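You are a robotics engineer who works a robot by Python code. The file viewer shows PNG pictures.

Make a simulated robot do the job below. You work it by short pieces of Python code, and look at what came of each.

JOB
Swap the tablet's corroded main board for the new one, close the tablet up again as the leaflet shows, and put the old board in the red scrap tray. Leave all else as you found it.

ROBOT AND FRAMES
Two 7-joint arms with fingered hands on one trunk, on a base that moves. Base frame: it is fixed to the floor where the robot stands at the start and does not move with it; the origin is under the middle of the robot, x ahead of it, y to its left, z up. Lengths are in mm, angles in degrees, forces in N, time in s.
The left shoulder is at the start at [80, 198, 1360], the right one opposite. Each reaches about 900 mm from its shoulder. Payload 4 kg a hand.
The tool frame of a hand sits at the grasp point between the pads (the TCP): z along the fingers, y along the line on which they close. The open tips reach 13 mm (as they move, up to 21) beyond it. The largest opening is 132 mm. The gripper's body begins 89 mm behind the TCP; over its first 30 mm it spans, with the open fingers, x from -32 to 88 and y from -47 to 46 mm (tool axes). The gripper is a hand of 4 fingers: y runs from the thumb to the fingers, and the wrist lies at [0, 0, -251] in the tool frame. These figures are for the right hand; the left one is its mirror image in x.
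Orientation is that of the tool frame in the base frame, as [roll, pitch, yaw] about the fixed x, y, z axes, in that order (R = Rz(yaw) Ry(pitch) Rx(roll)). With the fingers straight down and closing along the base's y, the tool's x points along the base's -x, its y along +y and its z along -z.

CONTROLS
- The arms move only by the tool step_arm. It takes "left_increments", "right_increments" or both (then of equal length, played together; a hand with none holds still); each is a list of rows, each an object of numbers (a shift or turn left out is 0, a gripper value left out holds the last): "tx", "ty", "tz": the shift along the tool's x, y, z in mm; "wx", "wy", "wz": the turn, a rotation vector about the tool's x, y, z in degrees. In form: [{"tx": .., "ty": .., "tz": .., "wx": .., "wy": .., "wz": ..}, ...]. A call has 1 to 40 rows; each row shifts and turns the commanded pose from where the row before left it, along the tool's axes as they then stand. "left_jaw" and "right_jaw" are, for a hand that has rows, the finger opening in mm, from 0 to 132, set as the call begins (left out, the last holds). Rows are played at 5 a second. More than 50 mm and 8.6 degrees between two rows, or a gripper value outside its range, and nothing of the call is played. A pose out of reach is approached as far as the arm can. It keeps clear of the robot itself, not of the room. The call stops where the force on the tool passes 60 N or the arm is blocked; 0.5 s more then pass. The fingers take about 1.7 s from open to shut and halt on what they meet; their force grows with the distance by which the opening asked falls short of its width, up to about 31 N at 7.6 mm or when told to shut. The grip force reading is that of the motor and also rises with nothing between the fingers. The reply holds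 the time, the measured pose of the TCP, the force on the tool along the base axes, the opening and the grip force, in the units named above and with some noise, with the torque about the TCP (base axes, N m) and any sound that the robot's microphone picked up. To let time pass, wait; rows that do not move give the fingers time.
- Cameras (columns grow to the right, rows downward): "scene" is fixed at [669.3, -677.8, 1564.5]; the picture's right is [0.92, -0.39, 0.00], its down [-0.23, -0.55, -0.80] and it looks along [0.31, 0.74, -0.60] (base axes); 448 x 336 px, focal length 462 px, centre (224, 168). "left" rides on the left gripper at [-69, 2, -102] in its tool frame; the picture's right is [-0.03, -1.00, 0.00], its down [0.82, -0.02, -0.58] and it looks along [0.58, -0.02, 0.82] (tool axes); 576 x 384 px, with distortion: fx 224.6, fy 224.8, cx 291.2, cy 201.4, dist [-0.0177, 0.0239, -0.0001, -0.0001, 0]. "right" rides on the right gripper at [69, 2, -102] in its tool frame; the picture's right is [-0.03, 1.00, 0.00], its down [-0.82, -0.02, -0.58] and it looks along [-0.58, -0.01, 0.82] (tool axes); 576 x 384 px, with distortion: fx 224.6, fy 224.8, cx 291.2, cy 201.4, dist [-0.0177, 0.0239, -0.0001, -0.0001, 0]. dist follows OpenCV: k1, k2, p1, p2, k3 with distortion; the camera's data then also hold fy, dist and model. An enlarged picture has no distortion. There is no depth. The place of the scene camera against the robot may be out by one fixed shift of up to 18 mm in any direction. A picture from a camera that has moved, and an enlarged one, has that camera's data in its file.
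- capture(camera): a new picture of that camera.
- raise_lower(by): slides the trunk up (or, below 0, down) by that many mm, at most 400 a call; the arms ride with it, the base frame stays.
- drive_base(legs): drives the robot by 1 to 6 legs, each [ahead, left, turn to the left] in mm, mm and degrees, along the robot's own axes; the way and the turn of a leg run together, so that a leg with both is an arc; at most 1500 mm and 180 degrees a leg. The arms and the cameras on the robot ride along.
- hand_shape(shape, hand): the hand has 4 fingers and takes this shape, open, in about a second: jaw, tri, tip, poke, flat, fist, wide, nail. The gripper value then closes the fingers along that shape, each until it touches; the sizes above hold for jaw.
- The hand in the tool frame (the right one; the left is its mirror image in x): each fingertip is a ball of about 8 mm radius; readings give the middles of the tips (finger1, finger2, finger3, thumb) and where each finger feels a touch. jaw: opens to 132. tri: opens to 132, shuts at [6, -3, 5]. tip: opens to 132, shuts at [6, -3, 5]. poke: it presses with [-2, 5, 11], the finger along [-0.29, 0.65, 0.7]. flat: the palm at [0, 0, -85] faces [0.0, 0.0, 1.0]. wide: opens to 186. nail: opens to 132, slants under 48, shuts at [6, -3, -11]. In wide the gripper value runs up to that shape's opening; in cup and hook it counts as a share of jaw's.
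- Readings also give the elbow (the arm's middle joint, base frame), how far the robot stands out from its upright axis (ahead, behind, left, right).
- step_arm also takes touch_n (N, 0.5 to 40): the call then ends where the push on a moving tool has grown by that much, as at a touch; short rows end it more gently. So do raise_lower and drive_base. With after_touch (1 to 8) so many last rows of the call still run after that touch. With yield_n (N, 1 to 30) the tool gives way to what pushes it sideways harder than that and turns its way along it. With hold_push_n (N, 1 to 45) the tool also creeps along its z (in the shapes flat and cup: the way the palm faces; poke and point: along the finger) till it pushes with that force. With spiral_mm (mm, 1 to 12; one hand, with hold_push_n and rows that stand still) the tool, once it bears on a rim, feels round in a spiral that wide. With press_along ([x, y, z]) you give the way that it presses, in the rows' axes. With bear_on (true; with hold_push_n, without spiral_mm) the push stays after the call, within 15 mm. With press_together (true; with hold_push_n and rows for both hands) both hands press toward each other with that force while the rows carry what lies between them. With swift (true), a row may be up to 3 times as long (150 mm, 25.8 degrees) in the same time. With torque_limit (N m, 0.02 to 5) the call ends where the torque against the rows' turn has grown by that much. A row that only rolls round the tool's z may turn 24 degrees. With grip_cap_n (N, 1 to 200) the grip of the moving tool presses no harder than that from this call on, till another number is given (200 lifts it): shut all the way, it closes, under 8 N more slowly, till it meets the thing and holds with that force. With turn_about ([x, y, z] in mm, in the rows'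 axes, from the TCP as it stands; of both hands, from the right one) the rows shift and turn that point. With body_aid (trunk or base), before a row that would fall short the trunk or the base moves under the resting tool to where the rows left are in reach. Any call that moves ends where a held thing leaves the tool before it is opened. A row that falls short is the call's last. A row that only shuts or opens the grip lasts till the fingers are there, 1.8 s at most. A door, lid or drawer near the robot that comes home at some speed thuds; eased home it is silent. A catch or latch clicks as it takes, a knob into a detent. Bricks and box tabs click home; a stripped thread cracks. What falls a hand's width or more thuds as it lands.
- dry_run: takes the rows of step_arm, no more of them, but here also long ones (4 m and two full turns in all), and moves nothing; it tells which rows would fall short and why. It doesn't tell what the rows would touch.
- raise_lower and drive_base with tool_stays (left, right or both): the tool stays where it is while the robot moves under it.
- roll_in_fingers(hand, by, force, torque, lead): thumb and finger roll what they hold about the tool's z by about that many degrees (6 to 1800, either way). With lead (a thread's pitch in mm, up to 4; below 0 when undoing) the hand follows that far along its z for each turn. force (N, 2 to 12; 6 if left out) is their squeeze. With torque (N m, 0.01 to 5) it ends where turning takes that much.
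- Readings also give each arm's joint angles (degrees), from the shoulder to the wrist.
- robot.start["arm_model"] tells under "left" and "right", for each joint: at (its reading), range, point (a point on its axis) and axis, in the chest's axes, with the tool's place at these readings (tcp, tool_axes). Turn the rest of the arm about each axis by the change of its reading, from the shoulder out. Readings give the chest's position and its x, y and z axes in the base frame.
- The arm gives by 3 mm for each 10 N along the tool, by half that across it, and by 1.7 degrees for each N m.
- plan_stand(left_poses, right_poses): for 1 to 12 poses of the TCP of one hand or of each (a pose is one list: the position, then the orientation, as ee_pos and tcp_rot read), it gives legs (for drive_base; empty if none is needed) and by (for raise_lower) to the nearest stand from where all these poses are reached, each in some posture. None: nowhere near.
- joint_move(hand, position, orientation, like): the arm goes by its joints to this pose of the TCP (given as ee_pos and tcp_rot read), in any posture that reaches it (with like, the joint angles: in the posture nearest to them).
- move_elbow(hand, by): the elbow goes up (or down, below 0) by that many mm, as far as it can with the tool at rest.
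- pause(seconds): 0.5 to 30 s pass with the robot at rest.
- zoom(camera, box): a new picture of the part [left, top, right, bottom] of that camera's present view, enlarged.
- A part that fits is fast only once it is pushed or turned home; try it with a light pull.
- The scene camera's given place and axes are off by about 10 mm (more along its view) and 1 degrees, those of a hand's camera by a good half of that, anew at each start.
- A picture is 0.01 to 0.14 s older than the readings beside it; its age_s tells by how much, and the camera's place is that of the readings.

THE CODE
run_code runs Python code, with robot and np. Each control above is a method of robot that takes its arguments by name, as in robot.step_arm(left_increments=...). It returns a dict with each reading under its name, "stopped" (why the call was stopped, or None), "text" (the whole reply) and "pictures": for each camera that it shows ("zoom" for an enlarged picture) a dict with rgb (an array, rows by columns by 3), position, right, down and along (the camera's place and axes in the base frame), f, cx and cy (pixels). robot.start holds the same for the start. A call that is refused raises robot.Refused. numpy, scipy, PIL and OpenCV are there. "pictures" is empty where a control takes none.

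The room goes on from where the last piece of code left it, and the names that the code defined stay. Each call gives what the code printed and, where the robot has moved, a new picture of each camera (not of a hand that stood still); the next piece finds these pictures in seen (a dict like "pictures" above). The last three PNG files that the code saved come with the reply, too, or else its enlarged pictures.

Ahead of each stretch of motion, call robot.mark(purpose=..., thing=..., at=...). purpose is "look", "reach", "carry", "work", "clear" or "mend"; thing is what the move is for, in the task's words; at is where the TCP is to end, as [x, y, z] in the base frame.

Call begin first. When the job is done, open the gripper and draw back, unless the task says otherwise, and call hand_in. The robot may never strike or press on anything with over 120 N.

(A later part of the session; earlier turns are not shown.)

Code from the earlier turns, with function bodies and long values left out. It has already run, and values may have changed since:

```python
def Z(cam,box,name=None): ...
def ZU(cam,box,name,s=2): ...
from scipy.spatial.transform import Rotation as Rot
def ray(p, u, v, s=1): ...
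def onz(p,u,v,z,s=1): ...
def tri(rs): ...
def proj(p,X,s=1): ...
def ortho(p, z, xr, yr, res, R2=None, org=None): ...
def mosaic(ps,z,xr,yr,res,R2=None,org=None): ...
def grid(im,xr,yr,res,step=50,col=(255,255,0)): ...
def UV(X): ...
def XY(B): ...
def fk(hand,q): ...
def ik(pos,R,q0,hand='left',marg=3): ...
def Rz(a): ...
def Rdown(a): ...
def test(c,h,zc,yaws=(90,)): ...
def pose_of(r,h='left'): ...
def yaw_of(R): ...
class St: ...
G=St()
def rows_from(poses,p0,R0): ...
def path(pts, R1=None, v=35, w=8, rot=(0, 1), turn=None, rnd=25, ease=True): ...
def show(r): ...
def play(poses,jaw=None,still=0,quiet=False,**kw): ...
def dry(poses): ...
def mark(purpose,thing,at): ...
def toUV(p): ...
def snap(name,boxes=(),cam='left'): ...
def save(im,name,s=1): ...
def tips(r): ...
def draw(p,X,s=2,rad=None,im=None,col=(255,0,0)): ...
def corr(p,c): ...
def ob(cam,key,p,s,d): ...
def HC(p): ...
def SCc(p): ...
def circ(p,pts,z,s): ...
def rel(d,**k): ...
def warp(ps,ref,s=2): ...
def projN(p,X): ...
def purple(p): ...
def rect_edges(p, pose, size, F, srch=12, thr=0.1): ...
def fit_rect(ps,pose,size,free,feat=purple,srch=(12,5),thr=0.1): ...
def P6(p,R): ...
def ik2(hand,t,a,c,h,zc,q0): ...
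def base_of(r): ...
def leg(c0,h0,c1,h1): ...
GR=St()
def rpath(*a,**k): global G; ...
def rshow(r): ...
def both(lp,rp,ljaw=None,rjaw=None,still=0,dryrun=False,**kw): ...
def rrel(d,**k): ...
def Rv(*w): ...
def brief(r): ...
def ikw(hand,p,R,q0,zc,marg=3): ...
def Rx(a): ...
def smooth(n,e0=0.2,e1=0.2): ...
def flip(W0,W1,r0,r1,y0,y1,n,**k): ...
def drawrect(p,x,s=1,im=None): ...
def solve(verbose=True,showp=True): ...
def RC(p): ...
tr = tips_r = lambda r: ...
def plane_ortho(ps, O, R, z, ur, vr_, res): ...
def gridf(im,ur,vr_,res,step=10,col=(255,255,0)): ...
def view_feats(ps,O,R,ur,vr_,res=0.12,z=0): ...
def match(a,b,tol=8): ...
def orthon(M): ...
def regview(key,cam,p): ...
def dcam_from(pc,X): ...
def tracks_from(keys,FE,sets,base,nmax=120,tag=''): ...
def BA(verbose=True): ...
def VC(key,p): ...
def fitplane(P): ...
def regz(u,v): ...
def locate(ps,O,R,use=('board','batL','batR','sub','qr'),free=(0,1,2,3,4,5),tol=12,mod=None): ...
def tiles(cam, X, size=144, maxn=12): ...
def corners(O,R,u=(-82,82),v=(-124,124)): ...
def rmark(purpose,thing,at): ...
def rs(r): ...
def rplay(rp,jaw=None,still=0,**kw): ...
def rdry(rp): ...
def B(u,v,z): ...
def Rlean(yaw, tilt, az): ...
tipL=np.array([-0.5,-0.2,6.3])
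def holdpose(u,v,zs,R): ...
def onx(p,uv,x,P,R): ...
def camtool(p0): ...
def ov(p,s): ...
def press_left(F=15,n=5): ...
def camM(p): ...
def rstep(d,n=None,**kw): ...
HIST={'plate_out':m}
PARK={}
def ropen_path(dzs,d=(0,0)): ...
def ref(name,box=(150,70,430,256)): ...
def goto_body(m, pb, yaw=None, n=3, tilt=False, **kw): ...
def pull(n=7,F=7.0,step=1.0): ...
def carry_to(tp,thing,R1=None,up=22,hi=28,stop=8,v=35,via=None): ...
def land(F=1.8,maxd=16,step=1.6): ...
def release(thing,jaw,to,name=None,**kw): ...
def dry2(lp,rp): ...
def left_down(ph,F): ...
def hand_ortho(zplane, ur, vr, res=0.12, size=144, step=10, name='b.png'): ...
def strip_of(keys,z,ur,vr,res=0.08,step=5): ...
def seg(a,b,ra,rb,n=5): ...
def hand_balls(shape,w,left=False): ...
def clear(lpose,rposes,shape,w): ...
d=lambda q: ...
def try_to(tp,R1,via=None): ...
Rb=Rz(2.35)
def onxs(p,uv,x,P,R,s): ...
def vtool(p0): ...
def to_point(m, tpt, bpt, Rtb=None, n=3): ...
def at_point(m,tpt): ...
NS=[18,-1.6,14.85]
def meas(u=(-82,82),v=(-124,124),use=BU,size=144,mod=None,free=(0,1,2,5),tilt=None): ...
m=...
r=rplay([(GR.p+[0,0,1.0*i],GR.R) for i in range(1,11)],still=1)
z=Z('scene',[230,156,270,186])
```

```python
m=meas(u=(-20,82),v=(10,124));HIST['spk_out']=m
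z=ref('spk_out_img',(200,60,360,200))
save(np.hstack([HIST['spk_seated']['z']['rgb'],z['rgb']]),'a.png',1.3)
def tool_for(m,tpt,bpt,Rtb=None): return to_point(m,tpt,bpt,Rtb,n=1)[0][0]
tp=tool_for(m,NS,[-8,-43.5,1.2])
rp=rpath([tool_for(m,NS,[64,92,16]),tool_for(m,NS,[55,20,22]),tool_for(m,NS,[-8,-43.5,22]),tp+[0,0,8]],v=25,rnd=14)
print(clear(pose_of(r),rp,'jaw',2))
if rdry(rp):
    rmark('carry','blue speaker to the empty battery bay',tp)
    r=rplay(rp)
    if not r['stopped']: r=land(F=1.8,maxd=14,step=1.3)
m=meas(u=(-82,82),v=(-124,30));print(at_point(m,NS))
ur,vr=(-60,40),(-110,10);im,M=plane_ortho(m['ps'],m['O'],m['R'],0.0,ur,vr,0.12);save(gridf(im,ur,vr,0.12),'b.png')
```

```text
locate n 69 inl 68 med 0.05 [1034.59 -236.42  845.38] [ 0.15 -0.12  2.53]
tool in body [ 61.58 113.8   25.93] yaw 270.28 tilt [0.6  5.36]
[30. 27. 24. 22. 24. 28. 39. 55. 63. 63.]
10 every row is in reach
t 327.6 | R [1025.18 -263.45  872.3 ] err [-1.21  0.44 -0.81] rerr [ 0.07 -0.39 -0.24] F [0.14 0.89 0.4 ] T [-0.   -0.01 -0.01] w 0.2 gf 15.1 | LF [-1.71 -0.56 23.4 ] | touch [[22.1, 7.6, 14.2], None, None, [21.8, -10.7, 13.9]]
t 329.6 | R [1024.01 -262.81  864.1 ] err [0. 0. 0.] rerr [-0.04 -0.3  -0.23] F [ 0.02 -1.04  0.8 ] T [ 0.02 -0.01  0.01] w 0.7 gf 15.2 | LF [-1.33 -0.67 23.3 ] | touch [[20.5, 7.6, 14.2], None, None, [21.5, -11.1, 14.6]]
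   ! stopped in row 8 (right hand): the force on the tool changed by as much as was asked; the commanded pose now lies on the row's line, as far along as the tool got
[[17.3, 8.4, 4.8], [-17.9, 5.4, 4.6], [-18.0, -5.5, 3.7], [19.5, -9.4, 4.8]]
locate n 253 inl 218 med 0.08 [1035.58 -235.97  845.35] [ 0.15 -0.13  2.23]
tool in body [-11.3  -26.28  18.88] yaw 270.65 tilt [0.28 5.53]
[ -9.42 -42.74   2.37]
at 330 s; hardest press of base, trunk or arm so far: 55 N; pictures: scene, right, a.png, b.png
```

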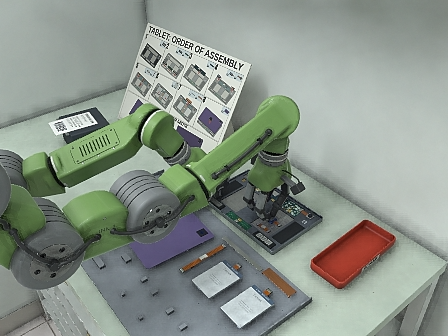

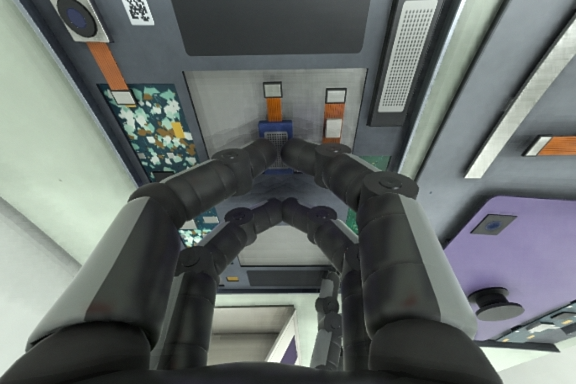

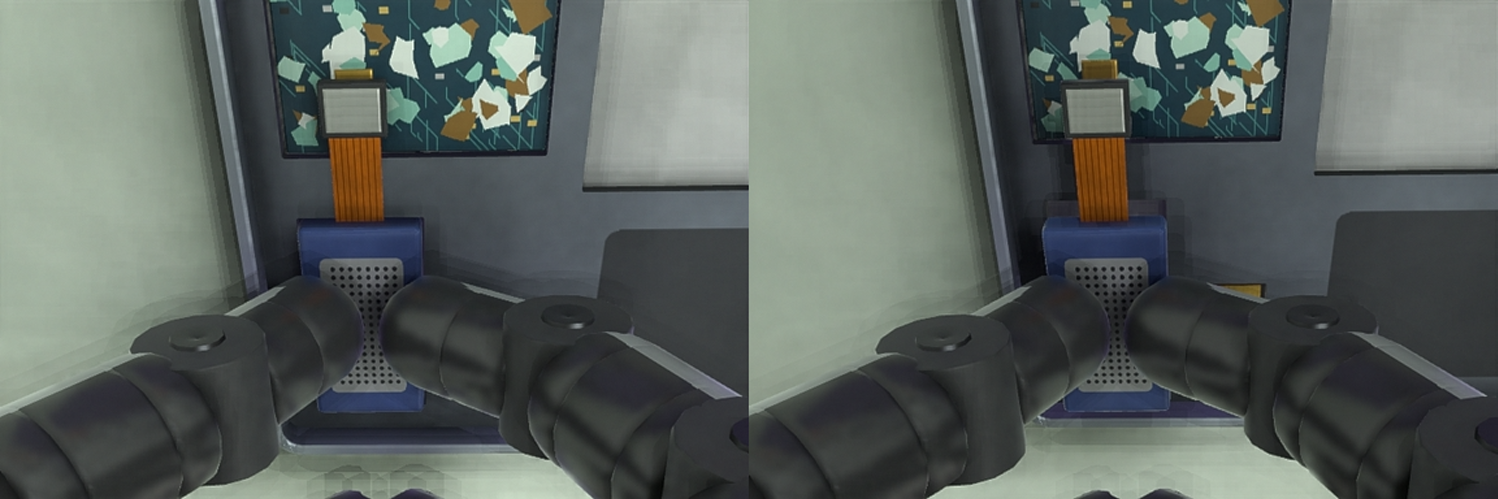

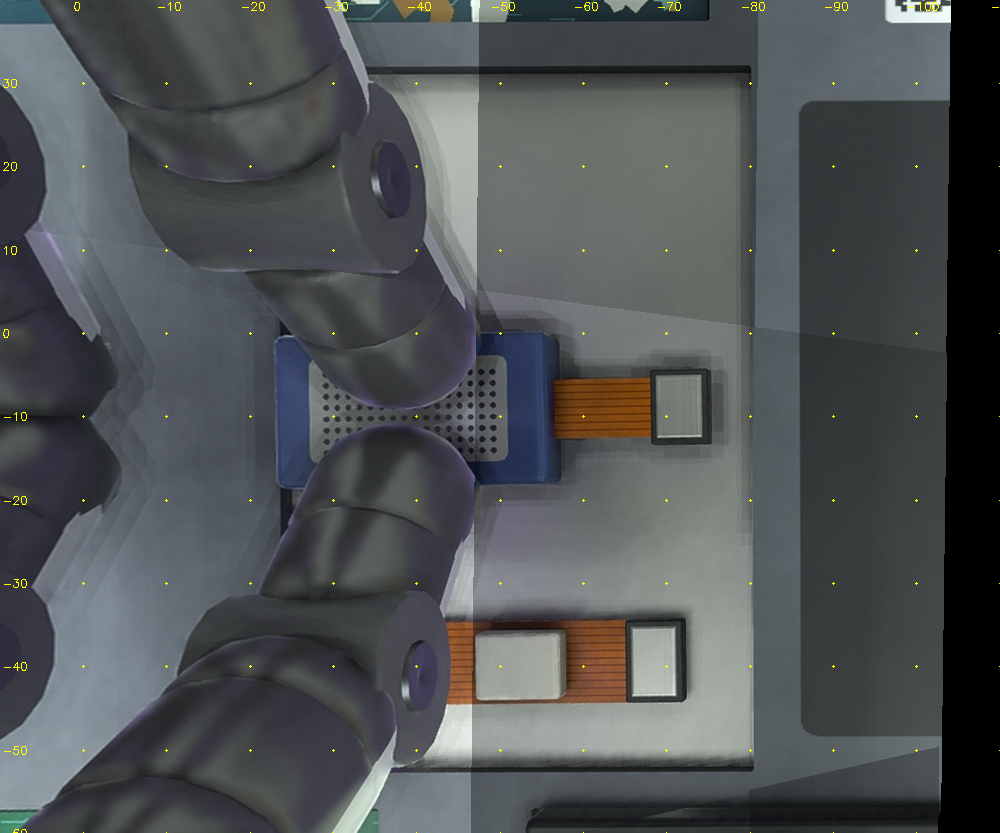

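```python
r=release('blue speaker',9,Rb@[40,-25,34],'spk')
z=Z('scene',[245,205,295,243]);save(z['rgb'],'a.png',1.8)
m=meas(u=(-82,82),v=(-124,124));HIST['overview2']=m
ur,vr=(-85,85),(-125,125);im,M=plane_ortho(m['ps'],m['O'],m['R'],0.0,ur,vr,0.2);save(gridf(im,ur,vr,0.2),'b.png')
```

```text
t 331.9 | R [1066.87 -286.01  898.1 ] err [1.87 0.14 0.  ] rerr [ 0.06 -0.29 -0.13] F [ 0.16  0.58 -0.1 ] T [ 0.01 -0.01  0.02] w 10.0 gf 0.1 | LF [ 0.94 -0.36 21.9 ] | touch None
locate n 377 inl 303 med 0.07 [1035.13 -235.14  844.51] [ 0.15 -0.13  2.41]
tool in body [ 29.72 -51.86  52.23] yaw 270.39 tilt [0.04 5.62]
at 332 s; hardest press of base, trunk or arm so far: 55 N; pictures: scene, right, a.png, b.png
```

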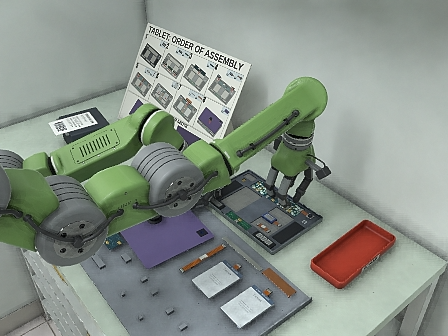

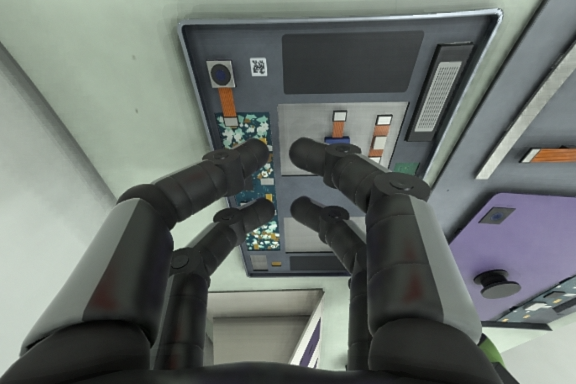

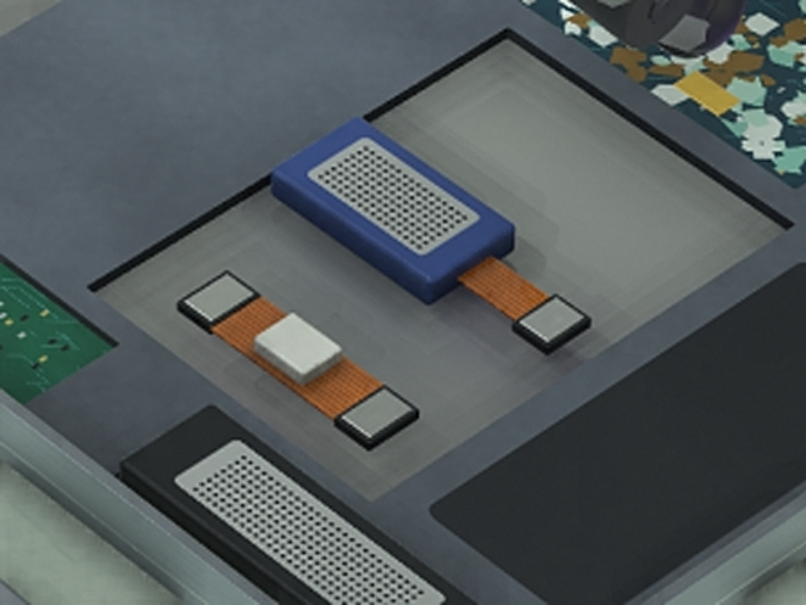

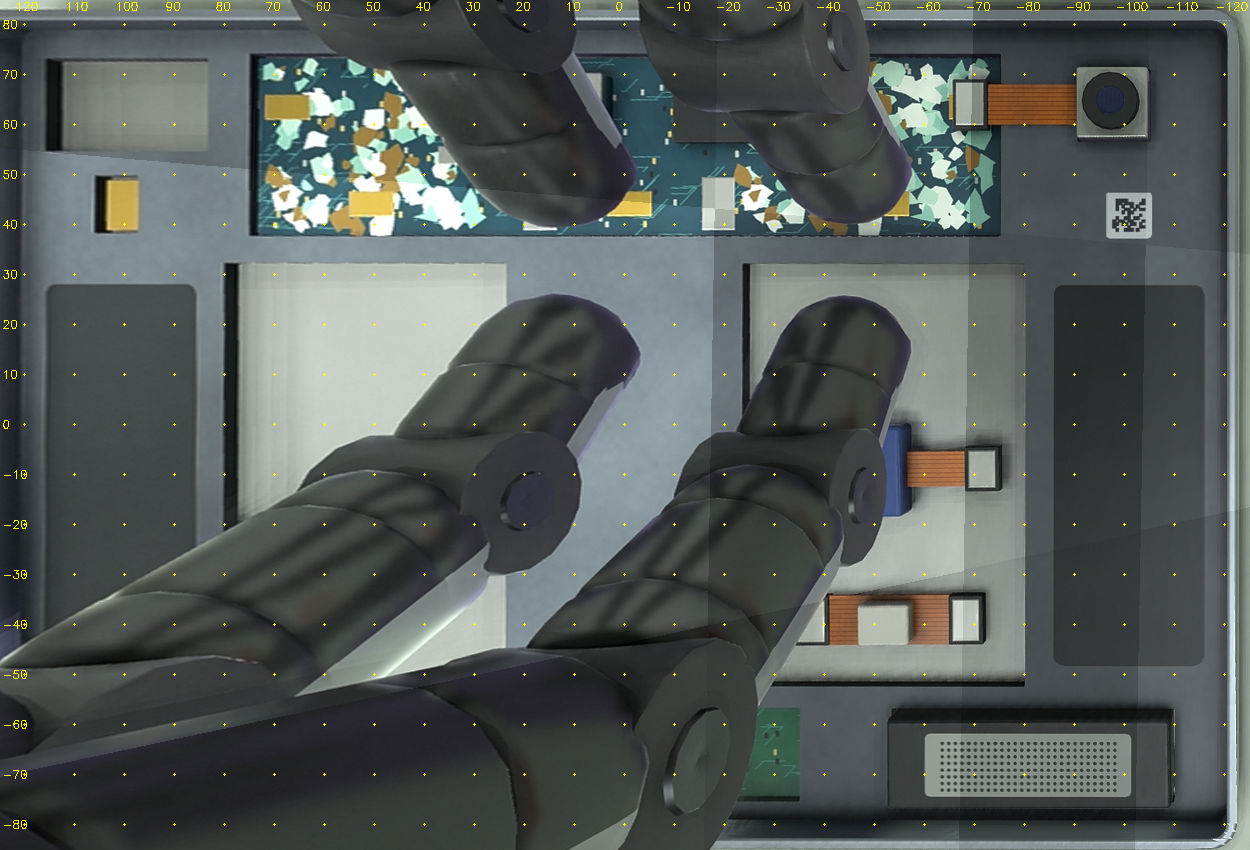

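```python
Ob=np.r_[m['O'][:2],845.6];Rb=Rz(2.4)
R180=Rdown(182.9)
pcam=B(82.1,-98,-2);pbrd=B(80.7,14,-2)
for uu,vv,tilt,az in [(-15,65,29,-20),(-25,65,29,-20),(-25,72,29,-20),(-15,90,29,-20),(-25,90,29,-20),(-32,65,29,-20),(-25,55,29,-20)]:
    R=Rlean(262,tilt,az);p=holdpose(uu,vv,-2 if vv<78 else 0,R)+[2,0,-2];R2=Rv(0,-1.6,0)@R
    cap=lambda u,v,P=30:min((260+P*(uu+80))/(u+80),(381+P*(119-vv))/(119-v))
    l=path([G.p+[0,0,30],p+[0,0,25],p+[0,0,-15]],R1=R,v=20,rnd=10)
    rr_=rpath([pcam+[0,0,25],pcam,pcam+[0,0,25],pbrd+[0,0,25],pbrd,pbrd+[0,0,35]],R1=R180,v=40,rot=(0,0.25))
    print(uu,vv,'cap %.1f %.1f'%(cap(64,-98),cap(62,14)),clear((p,R2),[(pbrd+[0,0,z],R180) for z in (0,15,30)],'nail',22),dry2(l,rr_)[:150])
```

```text
Traceback (most recent call last):
  File "code175", line 9, in <module>
    print(uu,vv,'cap %.1f %.1f'%(cap(64,-98),cap(62,14)),clear((p,R2),[(pbrd+[0,0,z],R180) for z in (0,15,30)],'nail',22),dry2(l,rr_)[:150])
                                                                                                                          ~~~~^^^^^^^
  File "code132", line 6, in dry2
    return str(n)+' '+robot.dry_run(**a)['text'].split('\n')[0][:420]
                      ~~~~~~~~~~~~~^^^^^
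Refused: the rows must be a list of 1 to 40 entries
at 332 s; hardest press of base, trunk or arm so far: 55 N; pictures: none, as the robot has not moved
```

```python
rr_=[(pcam+[0,0,25],Rdown(230)),(pcam+[0,0,25],R180),(pcam,R180),(pcam+[0,0,25],R180),(pbrd+[0,0,25],R180),(pbrd,R180),(pbrd+[0,0,35],R180)]
for uu,vv,tilt,az in [(-15,65,29,-20),(-25,65,29,-20),(-25,72,29,-20),(-15,90,29,-20),(-25,90,29,-20),(-32,65,29,-20),(-25,55,29,-20)]:
    R=Rlean(262,tilt,az);p=holdpose(uu,vv,-2 if vv<78 else 0,R)+[2,0,-2];R2=Rv(0,-1.6,0)@R
    cap=lambda u,v,P=30:min((260+P*(uu+80))/(u+80),(381+P*(119-vv))/(119-v))
    l=[(G.p+[0,0,40],G.R),(p+[0,0,25],R),(p+[0,0,5],R)]
    print(uu,vv,'cap %.1f %.1f'%(cap(64,-98),cap(62,14)),clear((p,R2),[(pbrd+[0,0,z],R180) for z in (0,15,30)],'nail',22),dry2(l,rr_)[:150])
```

```text
-15 65 cap 9.2 15.6 [ 5. 14. 24.] 7 right hand would fall short: row 3 (row 3: the arm is stretched; short by 17.0 mm and 0.0 degrees; another posture of the arm reaches the last pose;
-25 65 cap 9.2 13.5 [ 7. 17. 27.] 7 right hand would fall short: row 3 (row 3: the arm is stretched; short by 17.0 mm and 0.0 degrees; another posture of the arm reaches the last pose;
-25 72 cap 8.3 13.5 [13. 22. 31.] 7 right hand would fall short: row 3 (row 3: the arm is stretched; short by 17.0 mm and 0.0 degrees; another posture of the arm reaches the last pose;
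-15 90 cap 5.8 11.9 [26. 32. 30.] 7 right hand would fall short: row 3 (row 3: the arm is stretched; short by 17.0 mm and 0.0 degrees; another posture of the arm reaches the last pose;
-25 90 cap 5.8 11.9 [28. 34. 40.] 7 right hand would fall short: row 3 (row 3: the arm is stretched; short by 17.0 mm and 0.0 degrees; another posture of the arm reaches the last pose;
-32 65 cap 9.2 12.0 [10. 19. 30.] 7 right hand would fall short: row 3 (row 3: the arm is stretched; short by 17.0 mm and 0.0 degrees; another posture of the arm reaches the last pose;
-25 55 cap 10.6 13.5 [ 0. 11. 22.] 7 right hand would fall short: row 3 (row 3: the arm is stretched; short by 17.0 mm and 0.0 degrees; another posture of the arm reaches the last pose;
at 332 s; hardest press of base, trunk or arm so far: 55 N; pictures: scene
```

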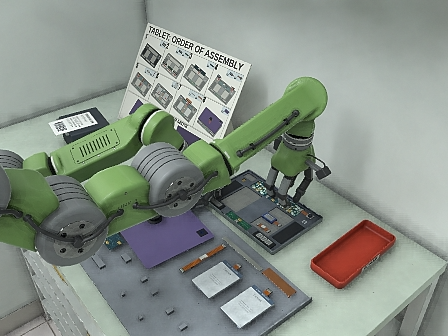

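```python
print(G.last['chest position'])
NN=np.array([18,0,-2.9])  # nail underside between the working tips, nail shape
RL5=Rlean(262,29,-20);ph5=holdpose(-24,69,-2,RL5)
l=[(G.p+[0,0,40],G.R),(ph5+[0,0,25],RL5),(ph5+[0,0,5],RL5)]
for lean in (3,4,5,7):
    Rc=Rb@Rv(-1.5,-lean,0)@Rdown(180.5);pc=B(64.1,-98,1.0)-Rc@NN
    print(lean,Rc[:,2],dry2(l,[(pc+[0,0,25],Rdown(230)),(pc+[0,0,25],Rc),(pc+[0,0,10],Rc),(pc+[2,0,-3],Rc)])[:200])
```

```text
[353.6, -47.7, 1226.5]
3 [ 0.05 -0.02 -1.  ] 4 every row is in reach
4 [ 0.07 -0.02 -1.  ] 4 every row is in reach
5 [ 0.09 -0.02 -1.  ] 4 every row is in reach
7 [ 0.12 -0.02 -0.99] 4 every row is in reach
at 332 s; hardest press of base, trunk or arm so far: 55 N; pictures: scene
```

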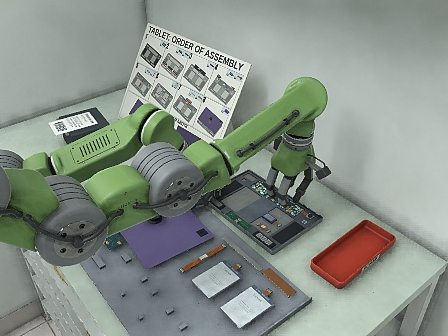

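```python
r=robot.hand_shape(shape='nail',hand='right');G.last=r
G.p=pose_of(r)[0]
Rc=Rb@Rv(-1.5,-4,0)@Rdown(180.5);pc=B(64.1,-98,1.0)-Rc@NN
rp=rpath([pc+[-8,8,42],pc+[0,0,28],pc+[0,0,13]],R1=Rc,v=20,rnd=20,rot=(0,0.9))
lp=[(G.p+[0,0,z],G.R) for z in (3,7,12,18,25,32,38,42)]
print(dry2(lp,rp))
rmark('reach','camera module',pc)
r=both(lp,rp,rjaw=13,still=1)
G.p=pose_of(r)[0]
m=meas(u=(-60,82),v=(-124,20));HIST['cam_hover']=m
Ob=np.r_[m['O'][:2],845.6];Rb=Rz(Rot.from_matrix(m['R']).as_rotvec(degrees=True)[2])
print(r['right_fingertips'],at_point(m,NN))
ur,vr=(20,90),(-135,-30);im,M=plane_ortho(m['ps'],m['O'],m['R'],2.0,ur,vr,0.1);save(gridf(im,ur,vr,0.1),'b.png')
```

```text
17 every row is in reach
t 337.4 stop: None | pos [ 974.09 -146.44  882.1 ] err [ -1.9    1.77 -18.4 ] yaw 260.4 rerr [-0.15 -0.03  0.03] | F [-0.69  0.5  -0.4 ] T [ 0.04 -0.01 -0.01] | w 0.0 gf 0.1
    left joints allow a turn about the tool's z of: [150.0, -190.0]
    right joints allow a turn about the tool's z of: [120.0, -220.0]
    hardest press of base, trunk or arm so far: 55 N
    stops so far: 3
RIGHT pos [1120.96 -329.34  858.8 ] err [-0.46  0.17  0.84] yaw 182.8 rerr [ 0.05 -0.21 -0.15] | F [ 0.38  0.62 -0.3 ] T [-0.03  0.06 -0.03] | w 11.9 gf 0.0 {}
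locate n 245 inl 208 med 0.05 [1035.61 -237.48  845.19] [0.16 0.35 2.14]
tool in body [ 83.29 -96.75  13.87] yaw 180.57 tilt [ 4.6  -1.59]
[[18.4, 14.3, -10.5], [-18.1, 15.8, -9.3], [-17.9, -13.9, -10.8], [19.2, -15.4, -11.2]] [ 65.12 -96.85  15.32]
at 337 s; hardest press of base, trunk or arm so far: 55 N; pictures: scene, right, left, b.png
```

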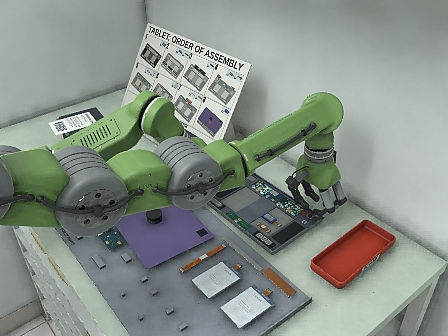

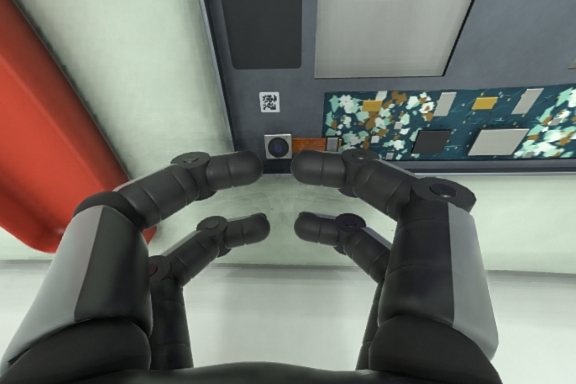

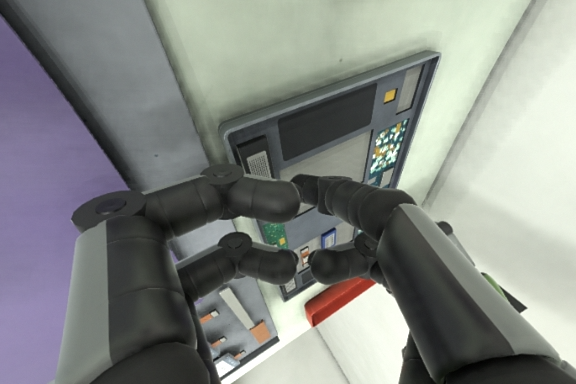

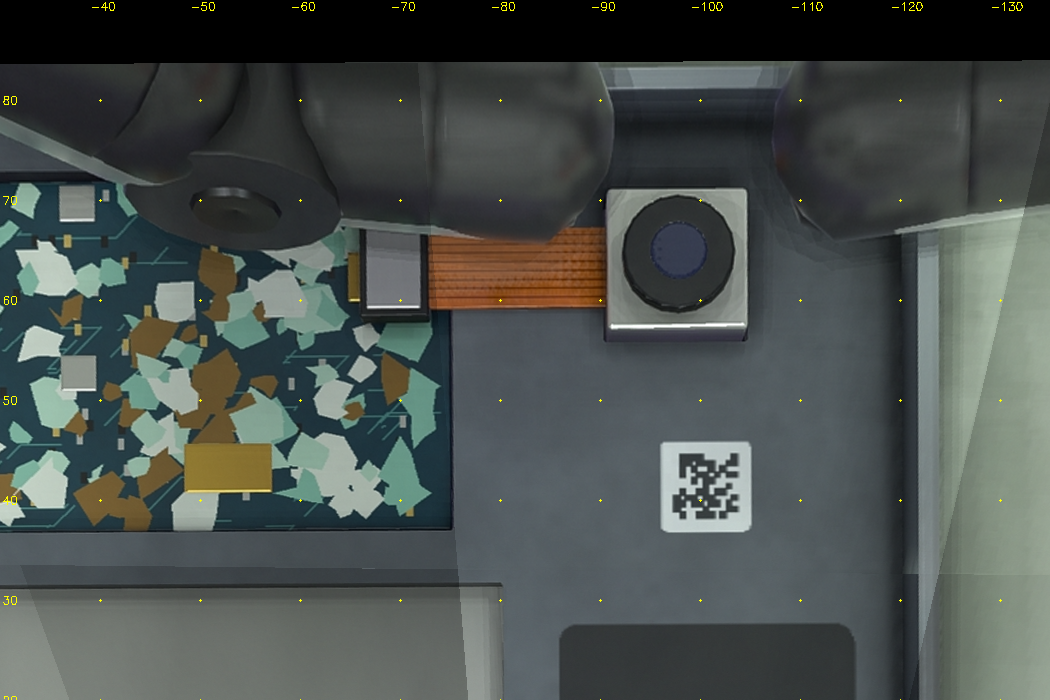

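```python
ph5=holdpose(-24,69,-2,RL5)+[-1.5,0,0]
lp=path([ph5+[0,0,20],ph5+[0,0,4]],R1=RL5,v=12,w=2,rnd=10)
robot.mark(purpose='work',thing='hold the tablet down',at=[float(x) for x in XY(ph5)])
r=play(lp,still=1,quiet=True)
r=press_left(28,n=8)
p_,R_=pose_of(r);print('tip',Rb.T@(p_+R_@tipL-Ob))
m=meas(u=(-60,82),v=(-124,20));print(at_point(m,NN))
rmark('reach','camera module',pc)
Rcb=Rv(-1.5,-4,0)@Rdown(180.1)
rp=to_point(m,NN,[64.2,-97.7,5.5],Rcb,n=3)
r=rplay(rp,still=1);m=meas(u=(-60,82),v=(-124,20));print(at_point(m,NN))
rp=to_point(m,NN,[64.2,-97.7,0.9],Rcb,n=4)
r=rplay(rp,still=2,touch_n=2.0);m=meas(u=(-60,82),v=(-124,20));print(at_point(m,NN),r['right_fingertips'])
for t in r.get('right_touch') or []:
    if t: print('touch in body',at_point(m,t))
z=Z('right',[220,110,340,190]);save(z['rgb'],'b.png',1.8)
z=Z('scene',[290,196,335,230]);save(z['rgb'],'a.png',2)
```

```text
t 340.9 stop: None | pos [1006.54 -167.89  856.3 ] err [0. 0. 0.] yaw 260.4 rerr [-0.4  -1.68  0.05] | F [-5.54  3.61 29.1 ] T [ 0.01 -0.1   0.  ] | w 0.0 gf 0.0
    left_mean force: [-3.52, 1.92, 17.72]
    left_still pressing with: 28
    left_touch: [-, -, -, [-0.5, 2.0, 14.4]]
    left joints allow a turn about the tool's z of: [160.0, -180.0]
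    hardest press of base, trunk or arm so far: 55 N
    stops so far: 3
tip [-23.19  69.89   5.33]
locate n 265 inl 190 med 0.10 [1034.28 -237.9   845.77] [0.16 0.35 2.46]
tool in body [ 80.13 -95.92  16.13] yaw 180.28 tilt [ 4.78 -1.71]
[ 61.95 -95.92  17.52]
t 342.3 | R [1121.78 -330.5   849.1 ] err [-1.88  0.69  3.43] rerr [-0.27 -0.41 -0.15] F [0.36 0.94 0.6 ] T [ 0.03  0.01 -0.02] w 11.9 gf 0.1 | LF [-8.31  5.21 29.2 ] | touch None
locate n 182 inl 169 med 0.04 [1033.99 -237.15  845.01] [0.16 0.35 2.15]
tool in body [ 82.34 -97.9    4.58] yaw 180.67 tilt [ 4.09 -1.6 ]
[ 64.18 -98.02   6.19]
t 344.2 | R [1119.06 -331.31  844.8 ] err [-4.57 -0.3   4.44] rerr [-0.12 -0.38 -0.12] F [0.18 0.25 1.03] T [-0.02  0.03 -0.03] w 12.3 gf 0.0 | LF [-8.89  3.91 29.  ] | touch [None, None, None, [18.6, -23.8, -6.6]]
locate n 147 inl 142 med 0.03 [1035.09 -237.08  846.46] [0.16 0.35 2.16]
tool in body [ 80.84 -97.26  -0.1 ] yaw 180.09 tilt [ 3.78 -1.45]
[ 62.69 -97.21   1.6 ] [[18.4, 14.3, -10.5], [-18.1, 15.8, -9.3], [-17.9, -13.9, -10.8], [18.4, -14.5, -10.6]]
touch in body [  61.85 -120.91    5.86]
at 344 s; hardest press of base, trunk or arm so far: 55 N; pictures: scene, right, left, b.png, a.png
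```

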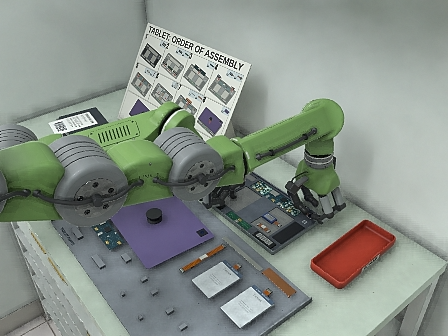

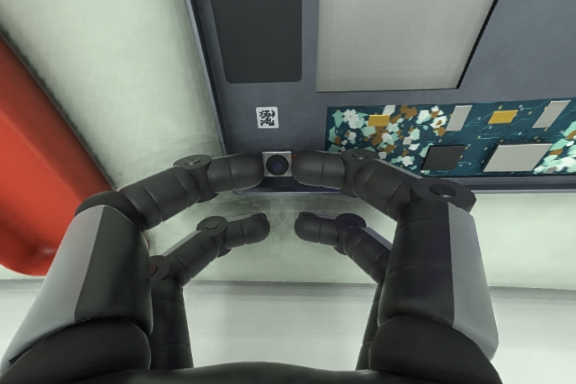

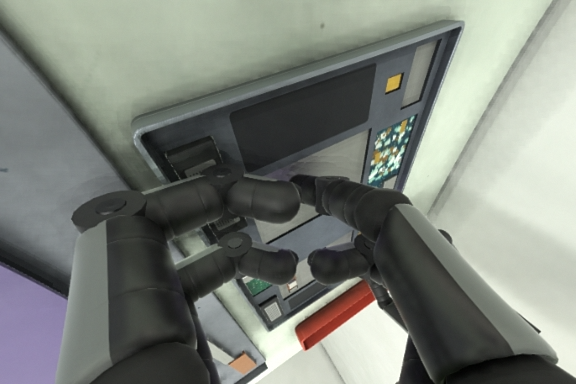

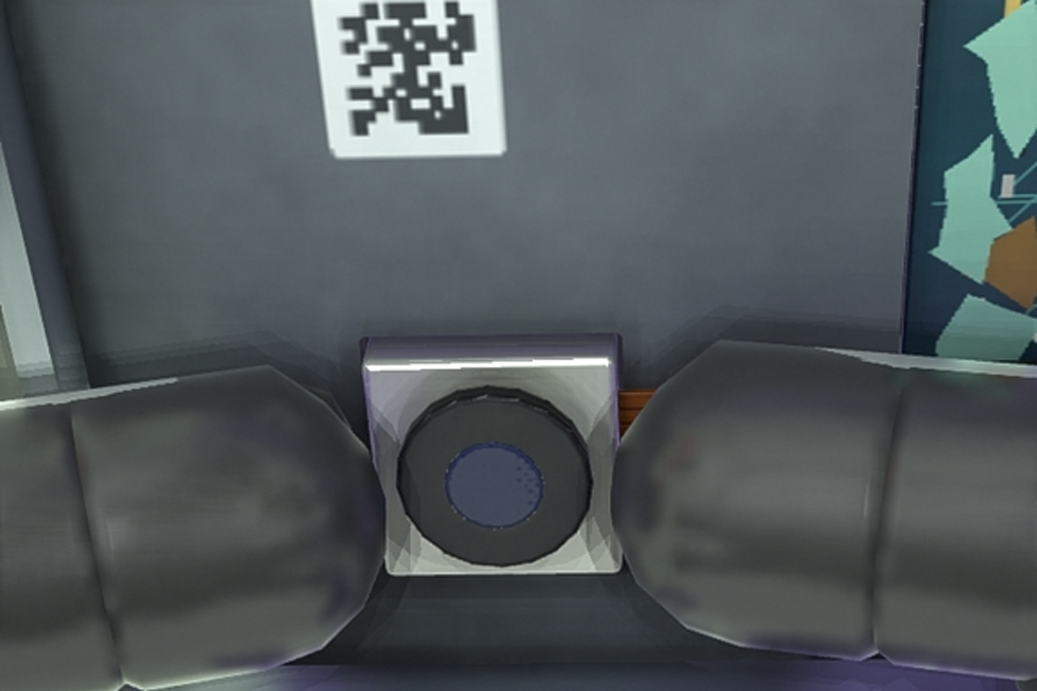

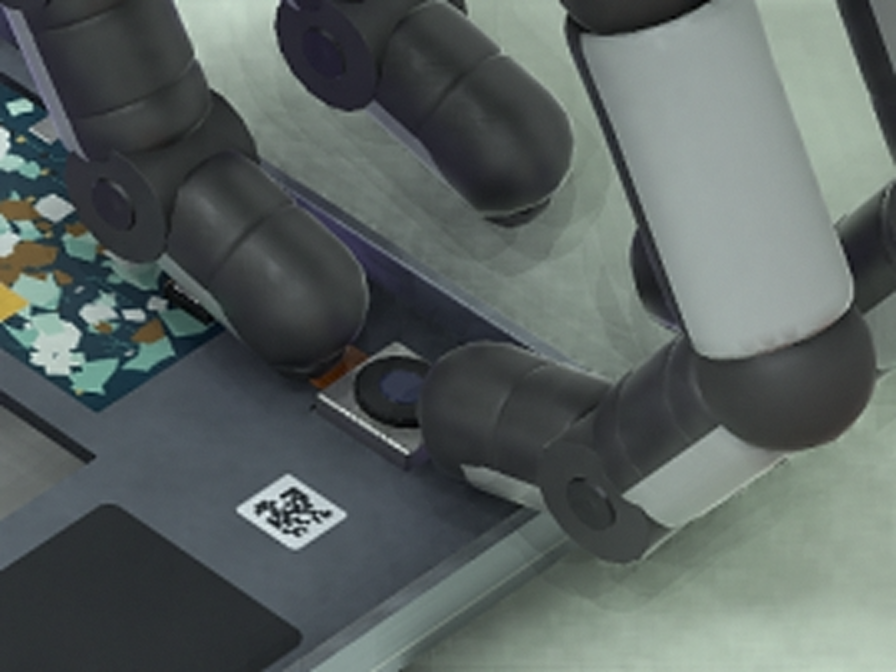

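```python
r=rplay([(GR.p+[0.8,0,0],GR.R)],jaw=0,still=5,hold_push_n=2.5,grip_cap_n=15,press_along=[float(x) for x in GR.R.T@[0,0,-1.]])
m=meas(u=(-60,82),v=(-124,20));print(at_point(m,NN),r['right_fingertips'])
for t in r.get('right_touch') or []:
    if t: print('touch in body',at_point(m,t))
z=Z('right',[220,110,340,190]);save(z['rgb'],'b.png',1.8)
```

```text
t 346.1 | R [1119.91 -329.36  845.5 ] err [0. 0. 0.] rerr [-0.02 -0.38 -0.02] F [-0.93 -0.2   2.58] T [0.01 0.03 0.02] w 3.3 gf 15.1 | LF [-8.86  3.32 28.1 ] | touch [[20.2, 6.8, -2.1], None, None, [21.9, -6.4, -2.7]]
locate n 170 inl 159 med 0.03 [1035.24 -237.99  844.89] [0.16 0.35 1.99]
tool in body [ 82.09 -97.31  -0.04] yaw 180.27 tilt [ 3.78 -1.23]
[ 63.94 -97.33   1.67] [[18.0, 11.6, -10.1], [-18.1, 5.6, -12.3], [-17.7, -6.1, -12.3], [19.6, -12.2, -11.8]]
touch in body [ 61.78 -90.56   0.58]
touch in body [  60.08 -103.75    1.35]
at 346 s; hardest press of base, trunk or arm so far: 55 N; pictures: scene, right, b.png
```

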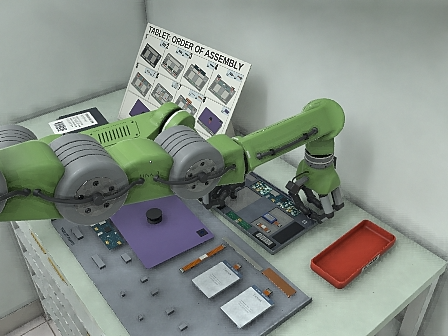

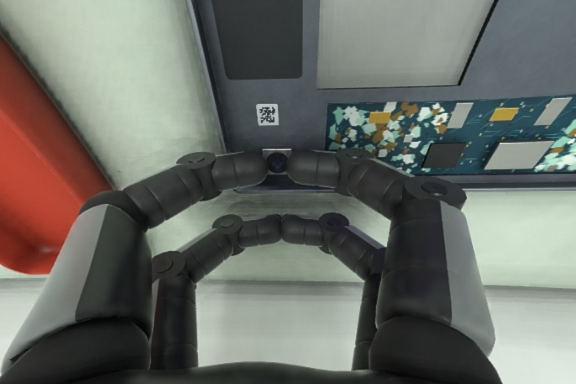

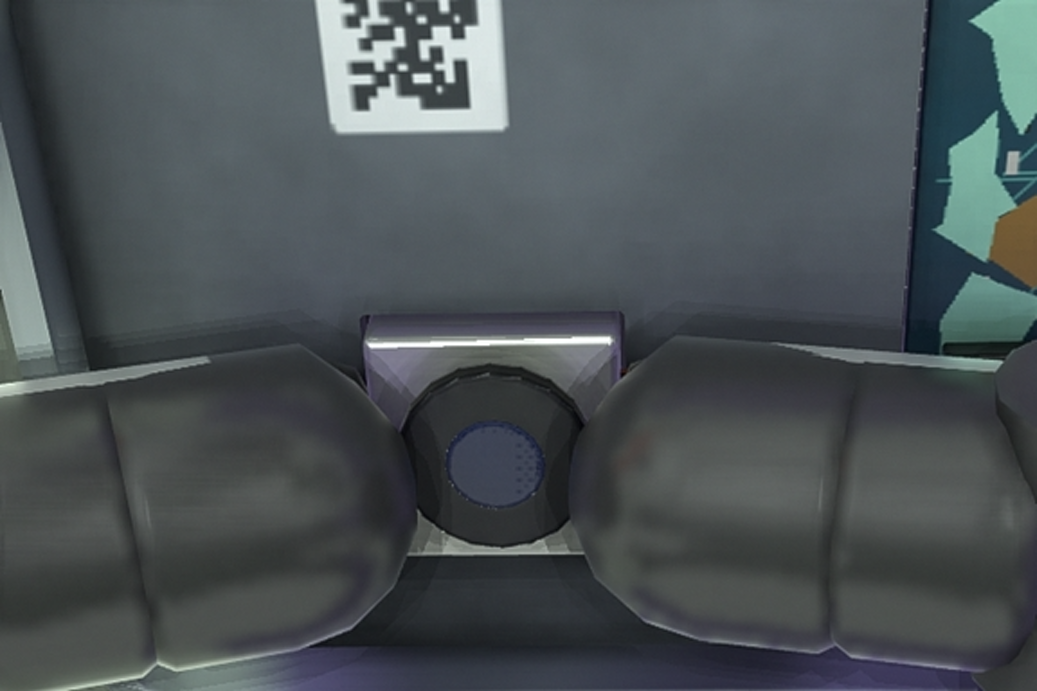

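```python
ref('cam_seated',(200,90,380,210));HIST['cam_grip']=m
rmark('work','pull the camera module out of its seat',GR.p+[0,0,9])
r=rplay([(GR.p+[0,0,1.0*i],GR.R) for i in range(1,11)],still=1);print(r['right_fingertips'])
z=ref('cam_out_img',(200,90,380,210));save(np.hstack([HIST['cam_seated']['z']['rgb'],z['rgb']]),'b.png',1.4)
z=Z('scene',[290,192,335,226]);save(z['rgb'],'a.png',2)
```

```text
t 349.5 | R [1124.96 -330.24  850.7 ] err [ 5.05 -0.88 -4.8 ] rerr [ 0.08 -0.37 -0.11] F [-0.4   0.42  0.6 ] T [ 0.01 -0.01 -0.03] w 2.4 gf 15.0 | LF [-7.32  3.17 28.3 ] | touch [[21.3, 5.9, -2.0], None, None, [20.2, -7.8, -3.2]]
   ! heard: pop
[[18.6, 10.9, -9.5], [-18.1, 5.6, -12.3], [-17.7, -6.1, -12.3], [19.2, -11.8, -9.6]]
at 349 s; hardest press of base, trunk or arm so far: 55 N; pictures: scene, right, b.png, a.png
```

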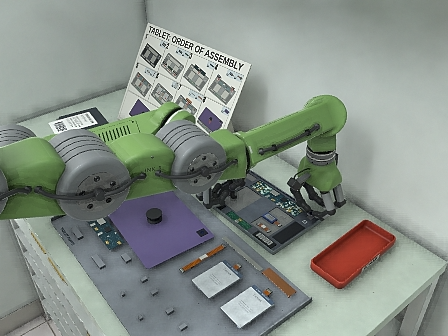

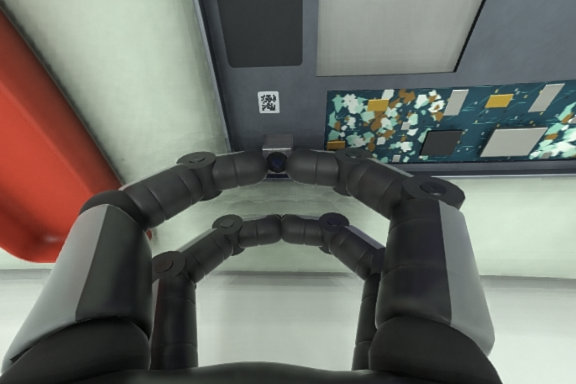

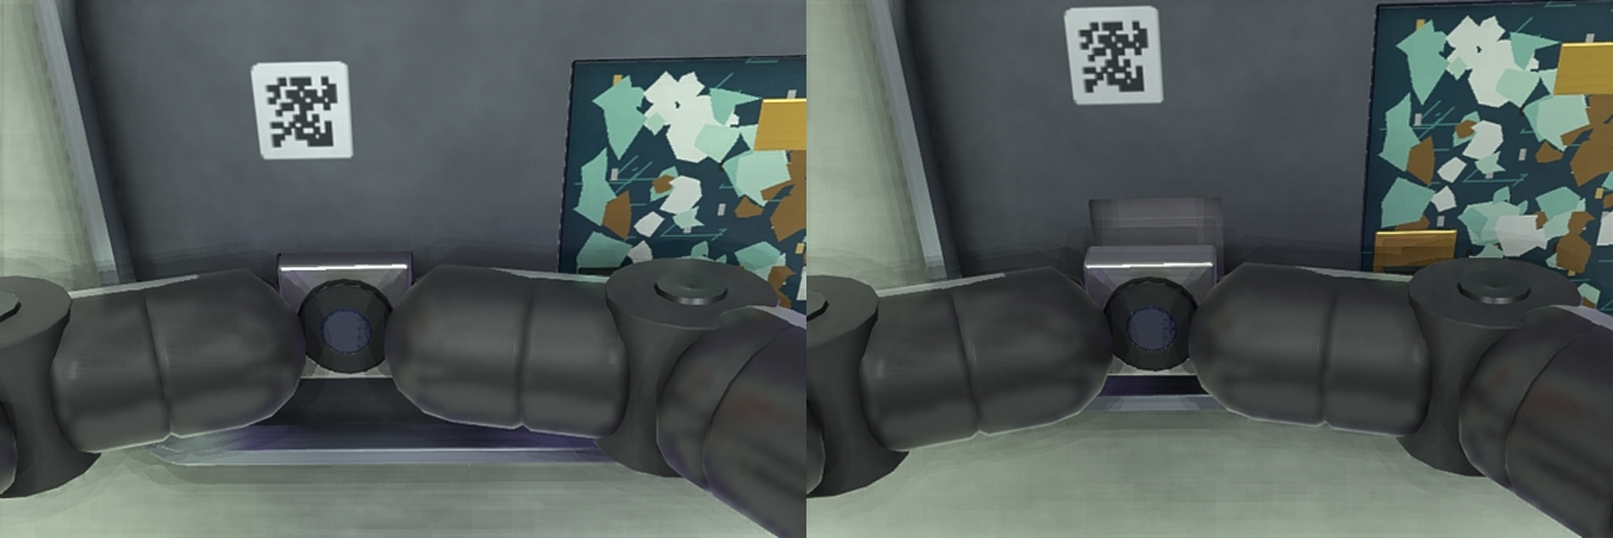

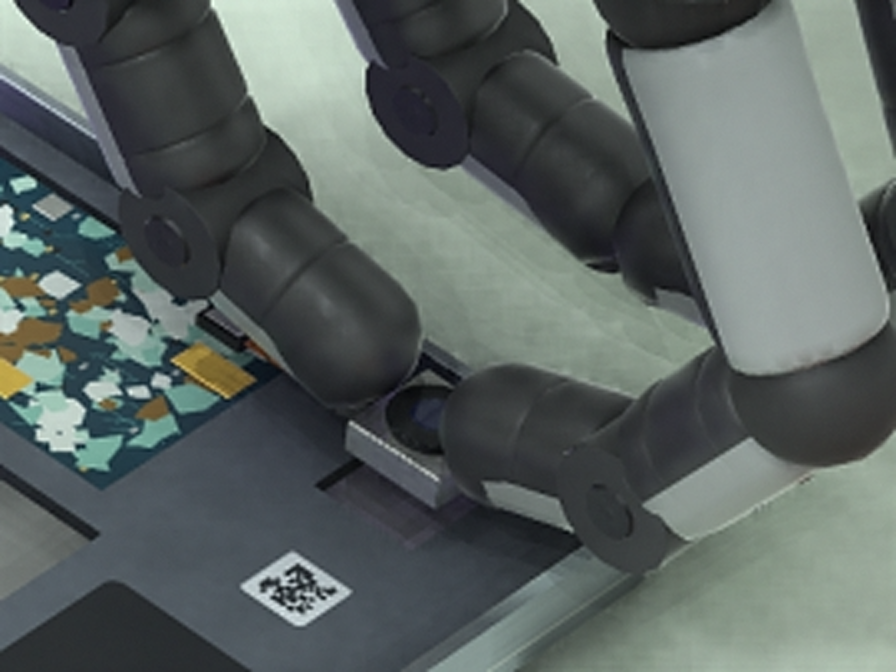

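```python
GR.p=pose_of(r,'right')[0]
m=meas(u=(-60,82),v=(-124,20));HIST['cam_out']=m;print(at_point(m,NN))
tp=tool_for(m,NN,[17,-66,1.5])
rp=rpath([tool_for(m,NN,[65,-97,19]),tool_for(m,NN,[17,-66,20]),tp+[0,0,8]],v=18,rnd=12)
print(clear(pose_of(r),rp,'nail',4))
if rdry(rp+[(tp,GR.R)]):
    rmark('carry','camera module to the empty battery bay',tp)
    r=rplay(rp)
    if not r['stopped']: r=land(F=1.6,maxd=14,step=1.3)
m=meas(u=(-82,82),v=(-124,30));print(at_point(m,NN))
ur,vr=(-60,40),(-110,10);im,M=plane_ortho(m['ps'],m['O'],m['R'],0.0,ur,vr,0.12);save(gridf(im,ur,vr,0.12),'b.png')
```

```text
locate n 212 inl 195 med 0.05 [1035.92 -236.86  846.2 ] [0.16 0.35 2.29]
tool in body [ 85.39 -97.59   6.35] yaw 180.14 tilt [ 3.84 -1.29]
[ 67.23 -97.56   8.04]
[96. 83. 69. 56. 46. 47.]
7 every row is in reach
t 351.1 | R [1073.48 -301.85  851.1 ] err [ 0.   -1.16 -1.46] rerr [ 0.09 -0.47 -0.11] F [-0.18 -0.26 -0.8 ] T [0.01 0.04 0.  ] w 2.4 gf 15.2 | LF [-6.49  2.42 28.3 ] | touch [[20.9, 6.5, -1.9], None, None, [19.8, -7.7, -3.9]]
t 352.9 | R [1071.43 -301.39  845.  ] err [0. 0. 0.] rerr [-0.12 -0.38 -0.22] F [ 0.17 -0.15  0.5 ] T [0.01 0.02 0.03] w 2.2 gf 14.9 | LF [-5.51  1.84 27.7 ] | touch [[20.1, 6.0, -2.2], None, None, [19.8, -8.0, -3.2]]
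   ! stopped in row 7 (right hand): the force on the tool changed by as much as was asked; the commanded pose now lies on the row's line, as far along as the tool got
[[18.6, 10.9, -9.5], [-18.1, 5.6, -12.3], [-17.7, -6.1, -12.3], [19.2, -11.8, -9.6]]
locate n 163 inl 154 med 0.04 [1035.92 -237.11  845.61] [0.15 0.35 2.66]
tool in body [ 35.22 -66.3    0.07] yaw 179.60 tilt [ 3.84 -1.44]
[ 17.06 -66.1    1.76]
at 353 s; hardest press of base, trunk or arm so far: 55 N; pictures: scene, right, b.png
```

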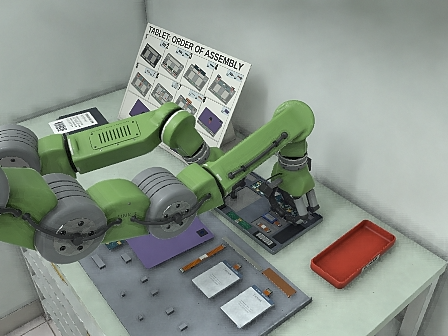

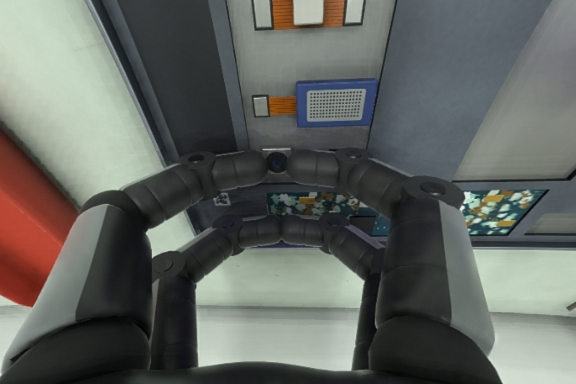

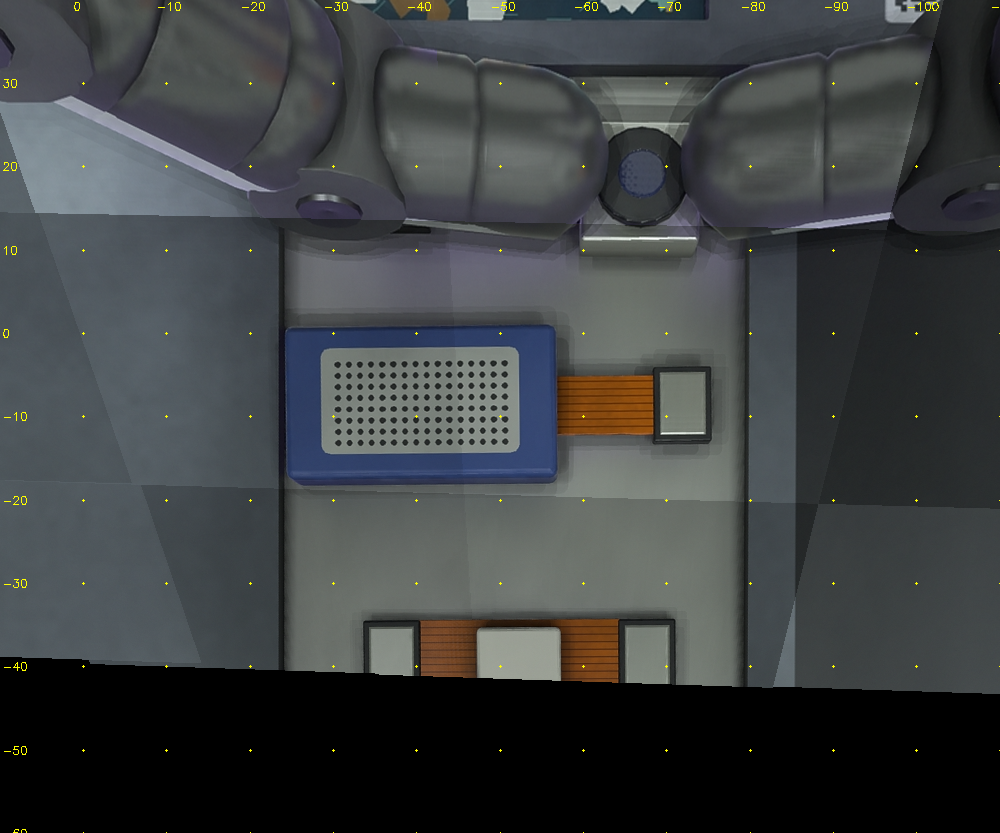

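```python
ref('cam_park');PARK['cam']=(GR.p.copy(),GR.R.copy())
Rcan=Rv(0,-2.5,0)@Rdown(180.0)
q,Rq=to_point(m,NN,[62.7,14,13],Rcan,n=1)[0]
p0=GR.p.copy()
rp=[(p0+[0,0,z],GR.R) for z in (0,0.3,3)]+rpath([p0+[0,0,3],p0+[0,0,19],q+[0,-15,8],q],R1=Rq,v=18,rnd=12)[1:]
print(clear(pose_of(r),rp+[(q-[0,0,14],Rq)],'nail',22))
if rdry(rp+[(q-[0,0,14],Rq)]):
    rmark('reach','old main board',q-[0,0,13])
    r=rplay(rp,jaw=21,still=1)
    m=meas(u=(-10,82),v=(-100,110));HIST['can_hover']=m;print(at_point(m,NN),r['right_fingertips'])
    ur,vr=(-20,90),(-110,110);im,M=plane_ortho(m['ps'],m['O'],m['R'],0,ur,vr,0.15);save(gridf(im,ur,vr,0.15),'b.png')
    z=Z('scene',[235,180,315,240]);save(z['rgb'],'a.png',2)
```

```text
[43. 43. 42. 39. 32. 27. 26. 29. 27. 17. 13.  5.]
12 every row is in reach
t 356.5 | R [1115.01 -218.31  856.2 ] err [1.7  0.77 0.43] rerr [-0.23 -0.53 -0.14] F [-1.03  0.39 -0.1 ] T [-0.02  0.01  0.02] w 20.6 gf 0.1 | LF [-6.4   3.85 28.1 ] | touch None
locate n 259 inl 206 med 0.08 [1035.87 -238.33  845.38] [0.16 0.35 2.15]
tool in body [79.92 15.3  10.99] yaw 180.44 tilt [ 2.62 -0.24]
[61.81 15.18 13.06] [[18.4, 19.1, -10.4], [-18.4, 18.4, -10.0], [-17.6, -17.5, -10.6], [19.6, -19.0, -11.2]]
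at 356 s; hardest press of base, trunk or arm so far: 55 N; pictures: scene, right, b.png, a.png
```

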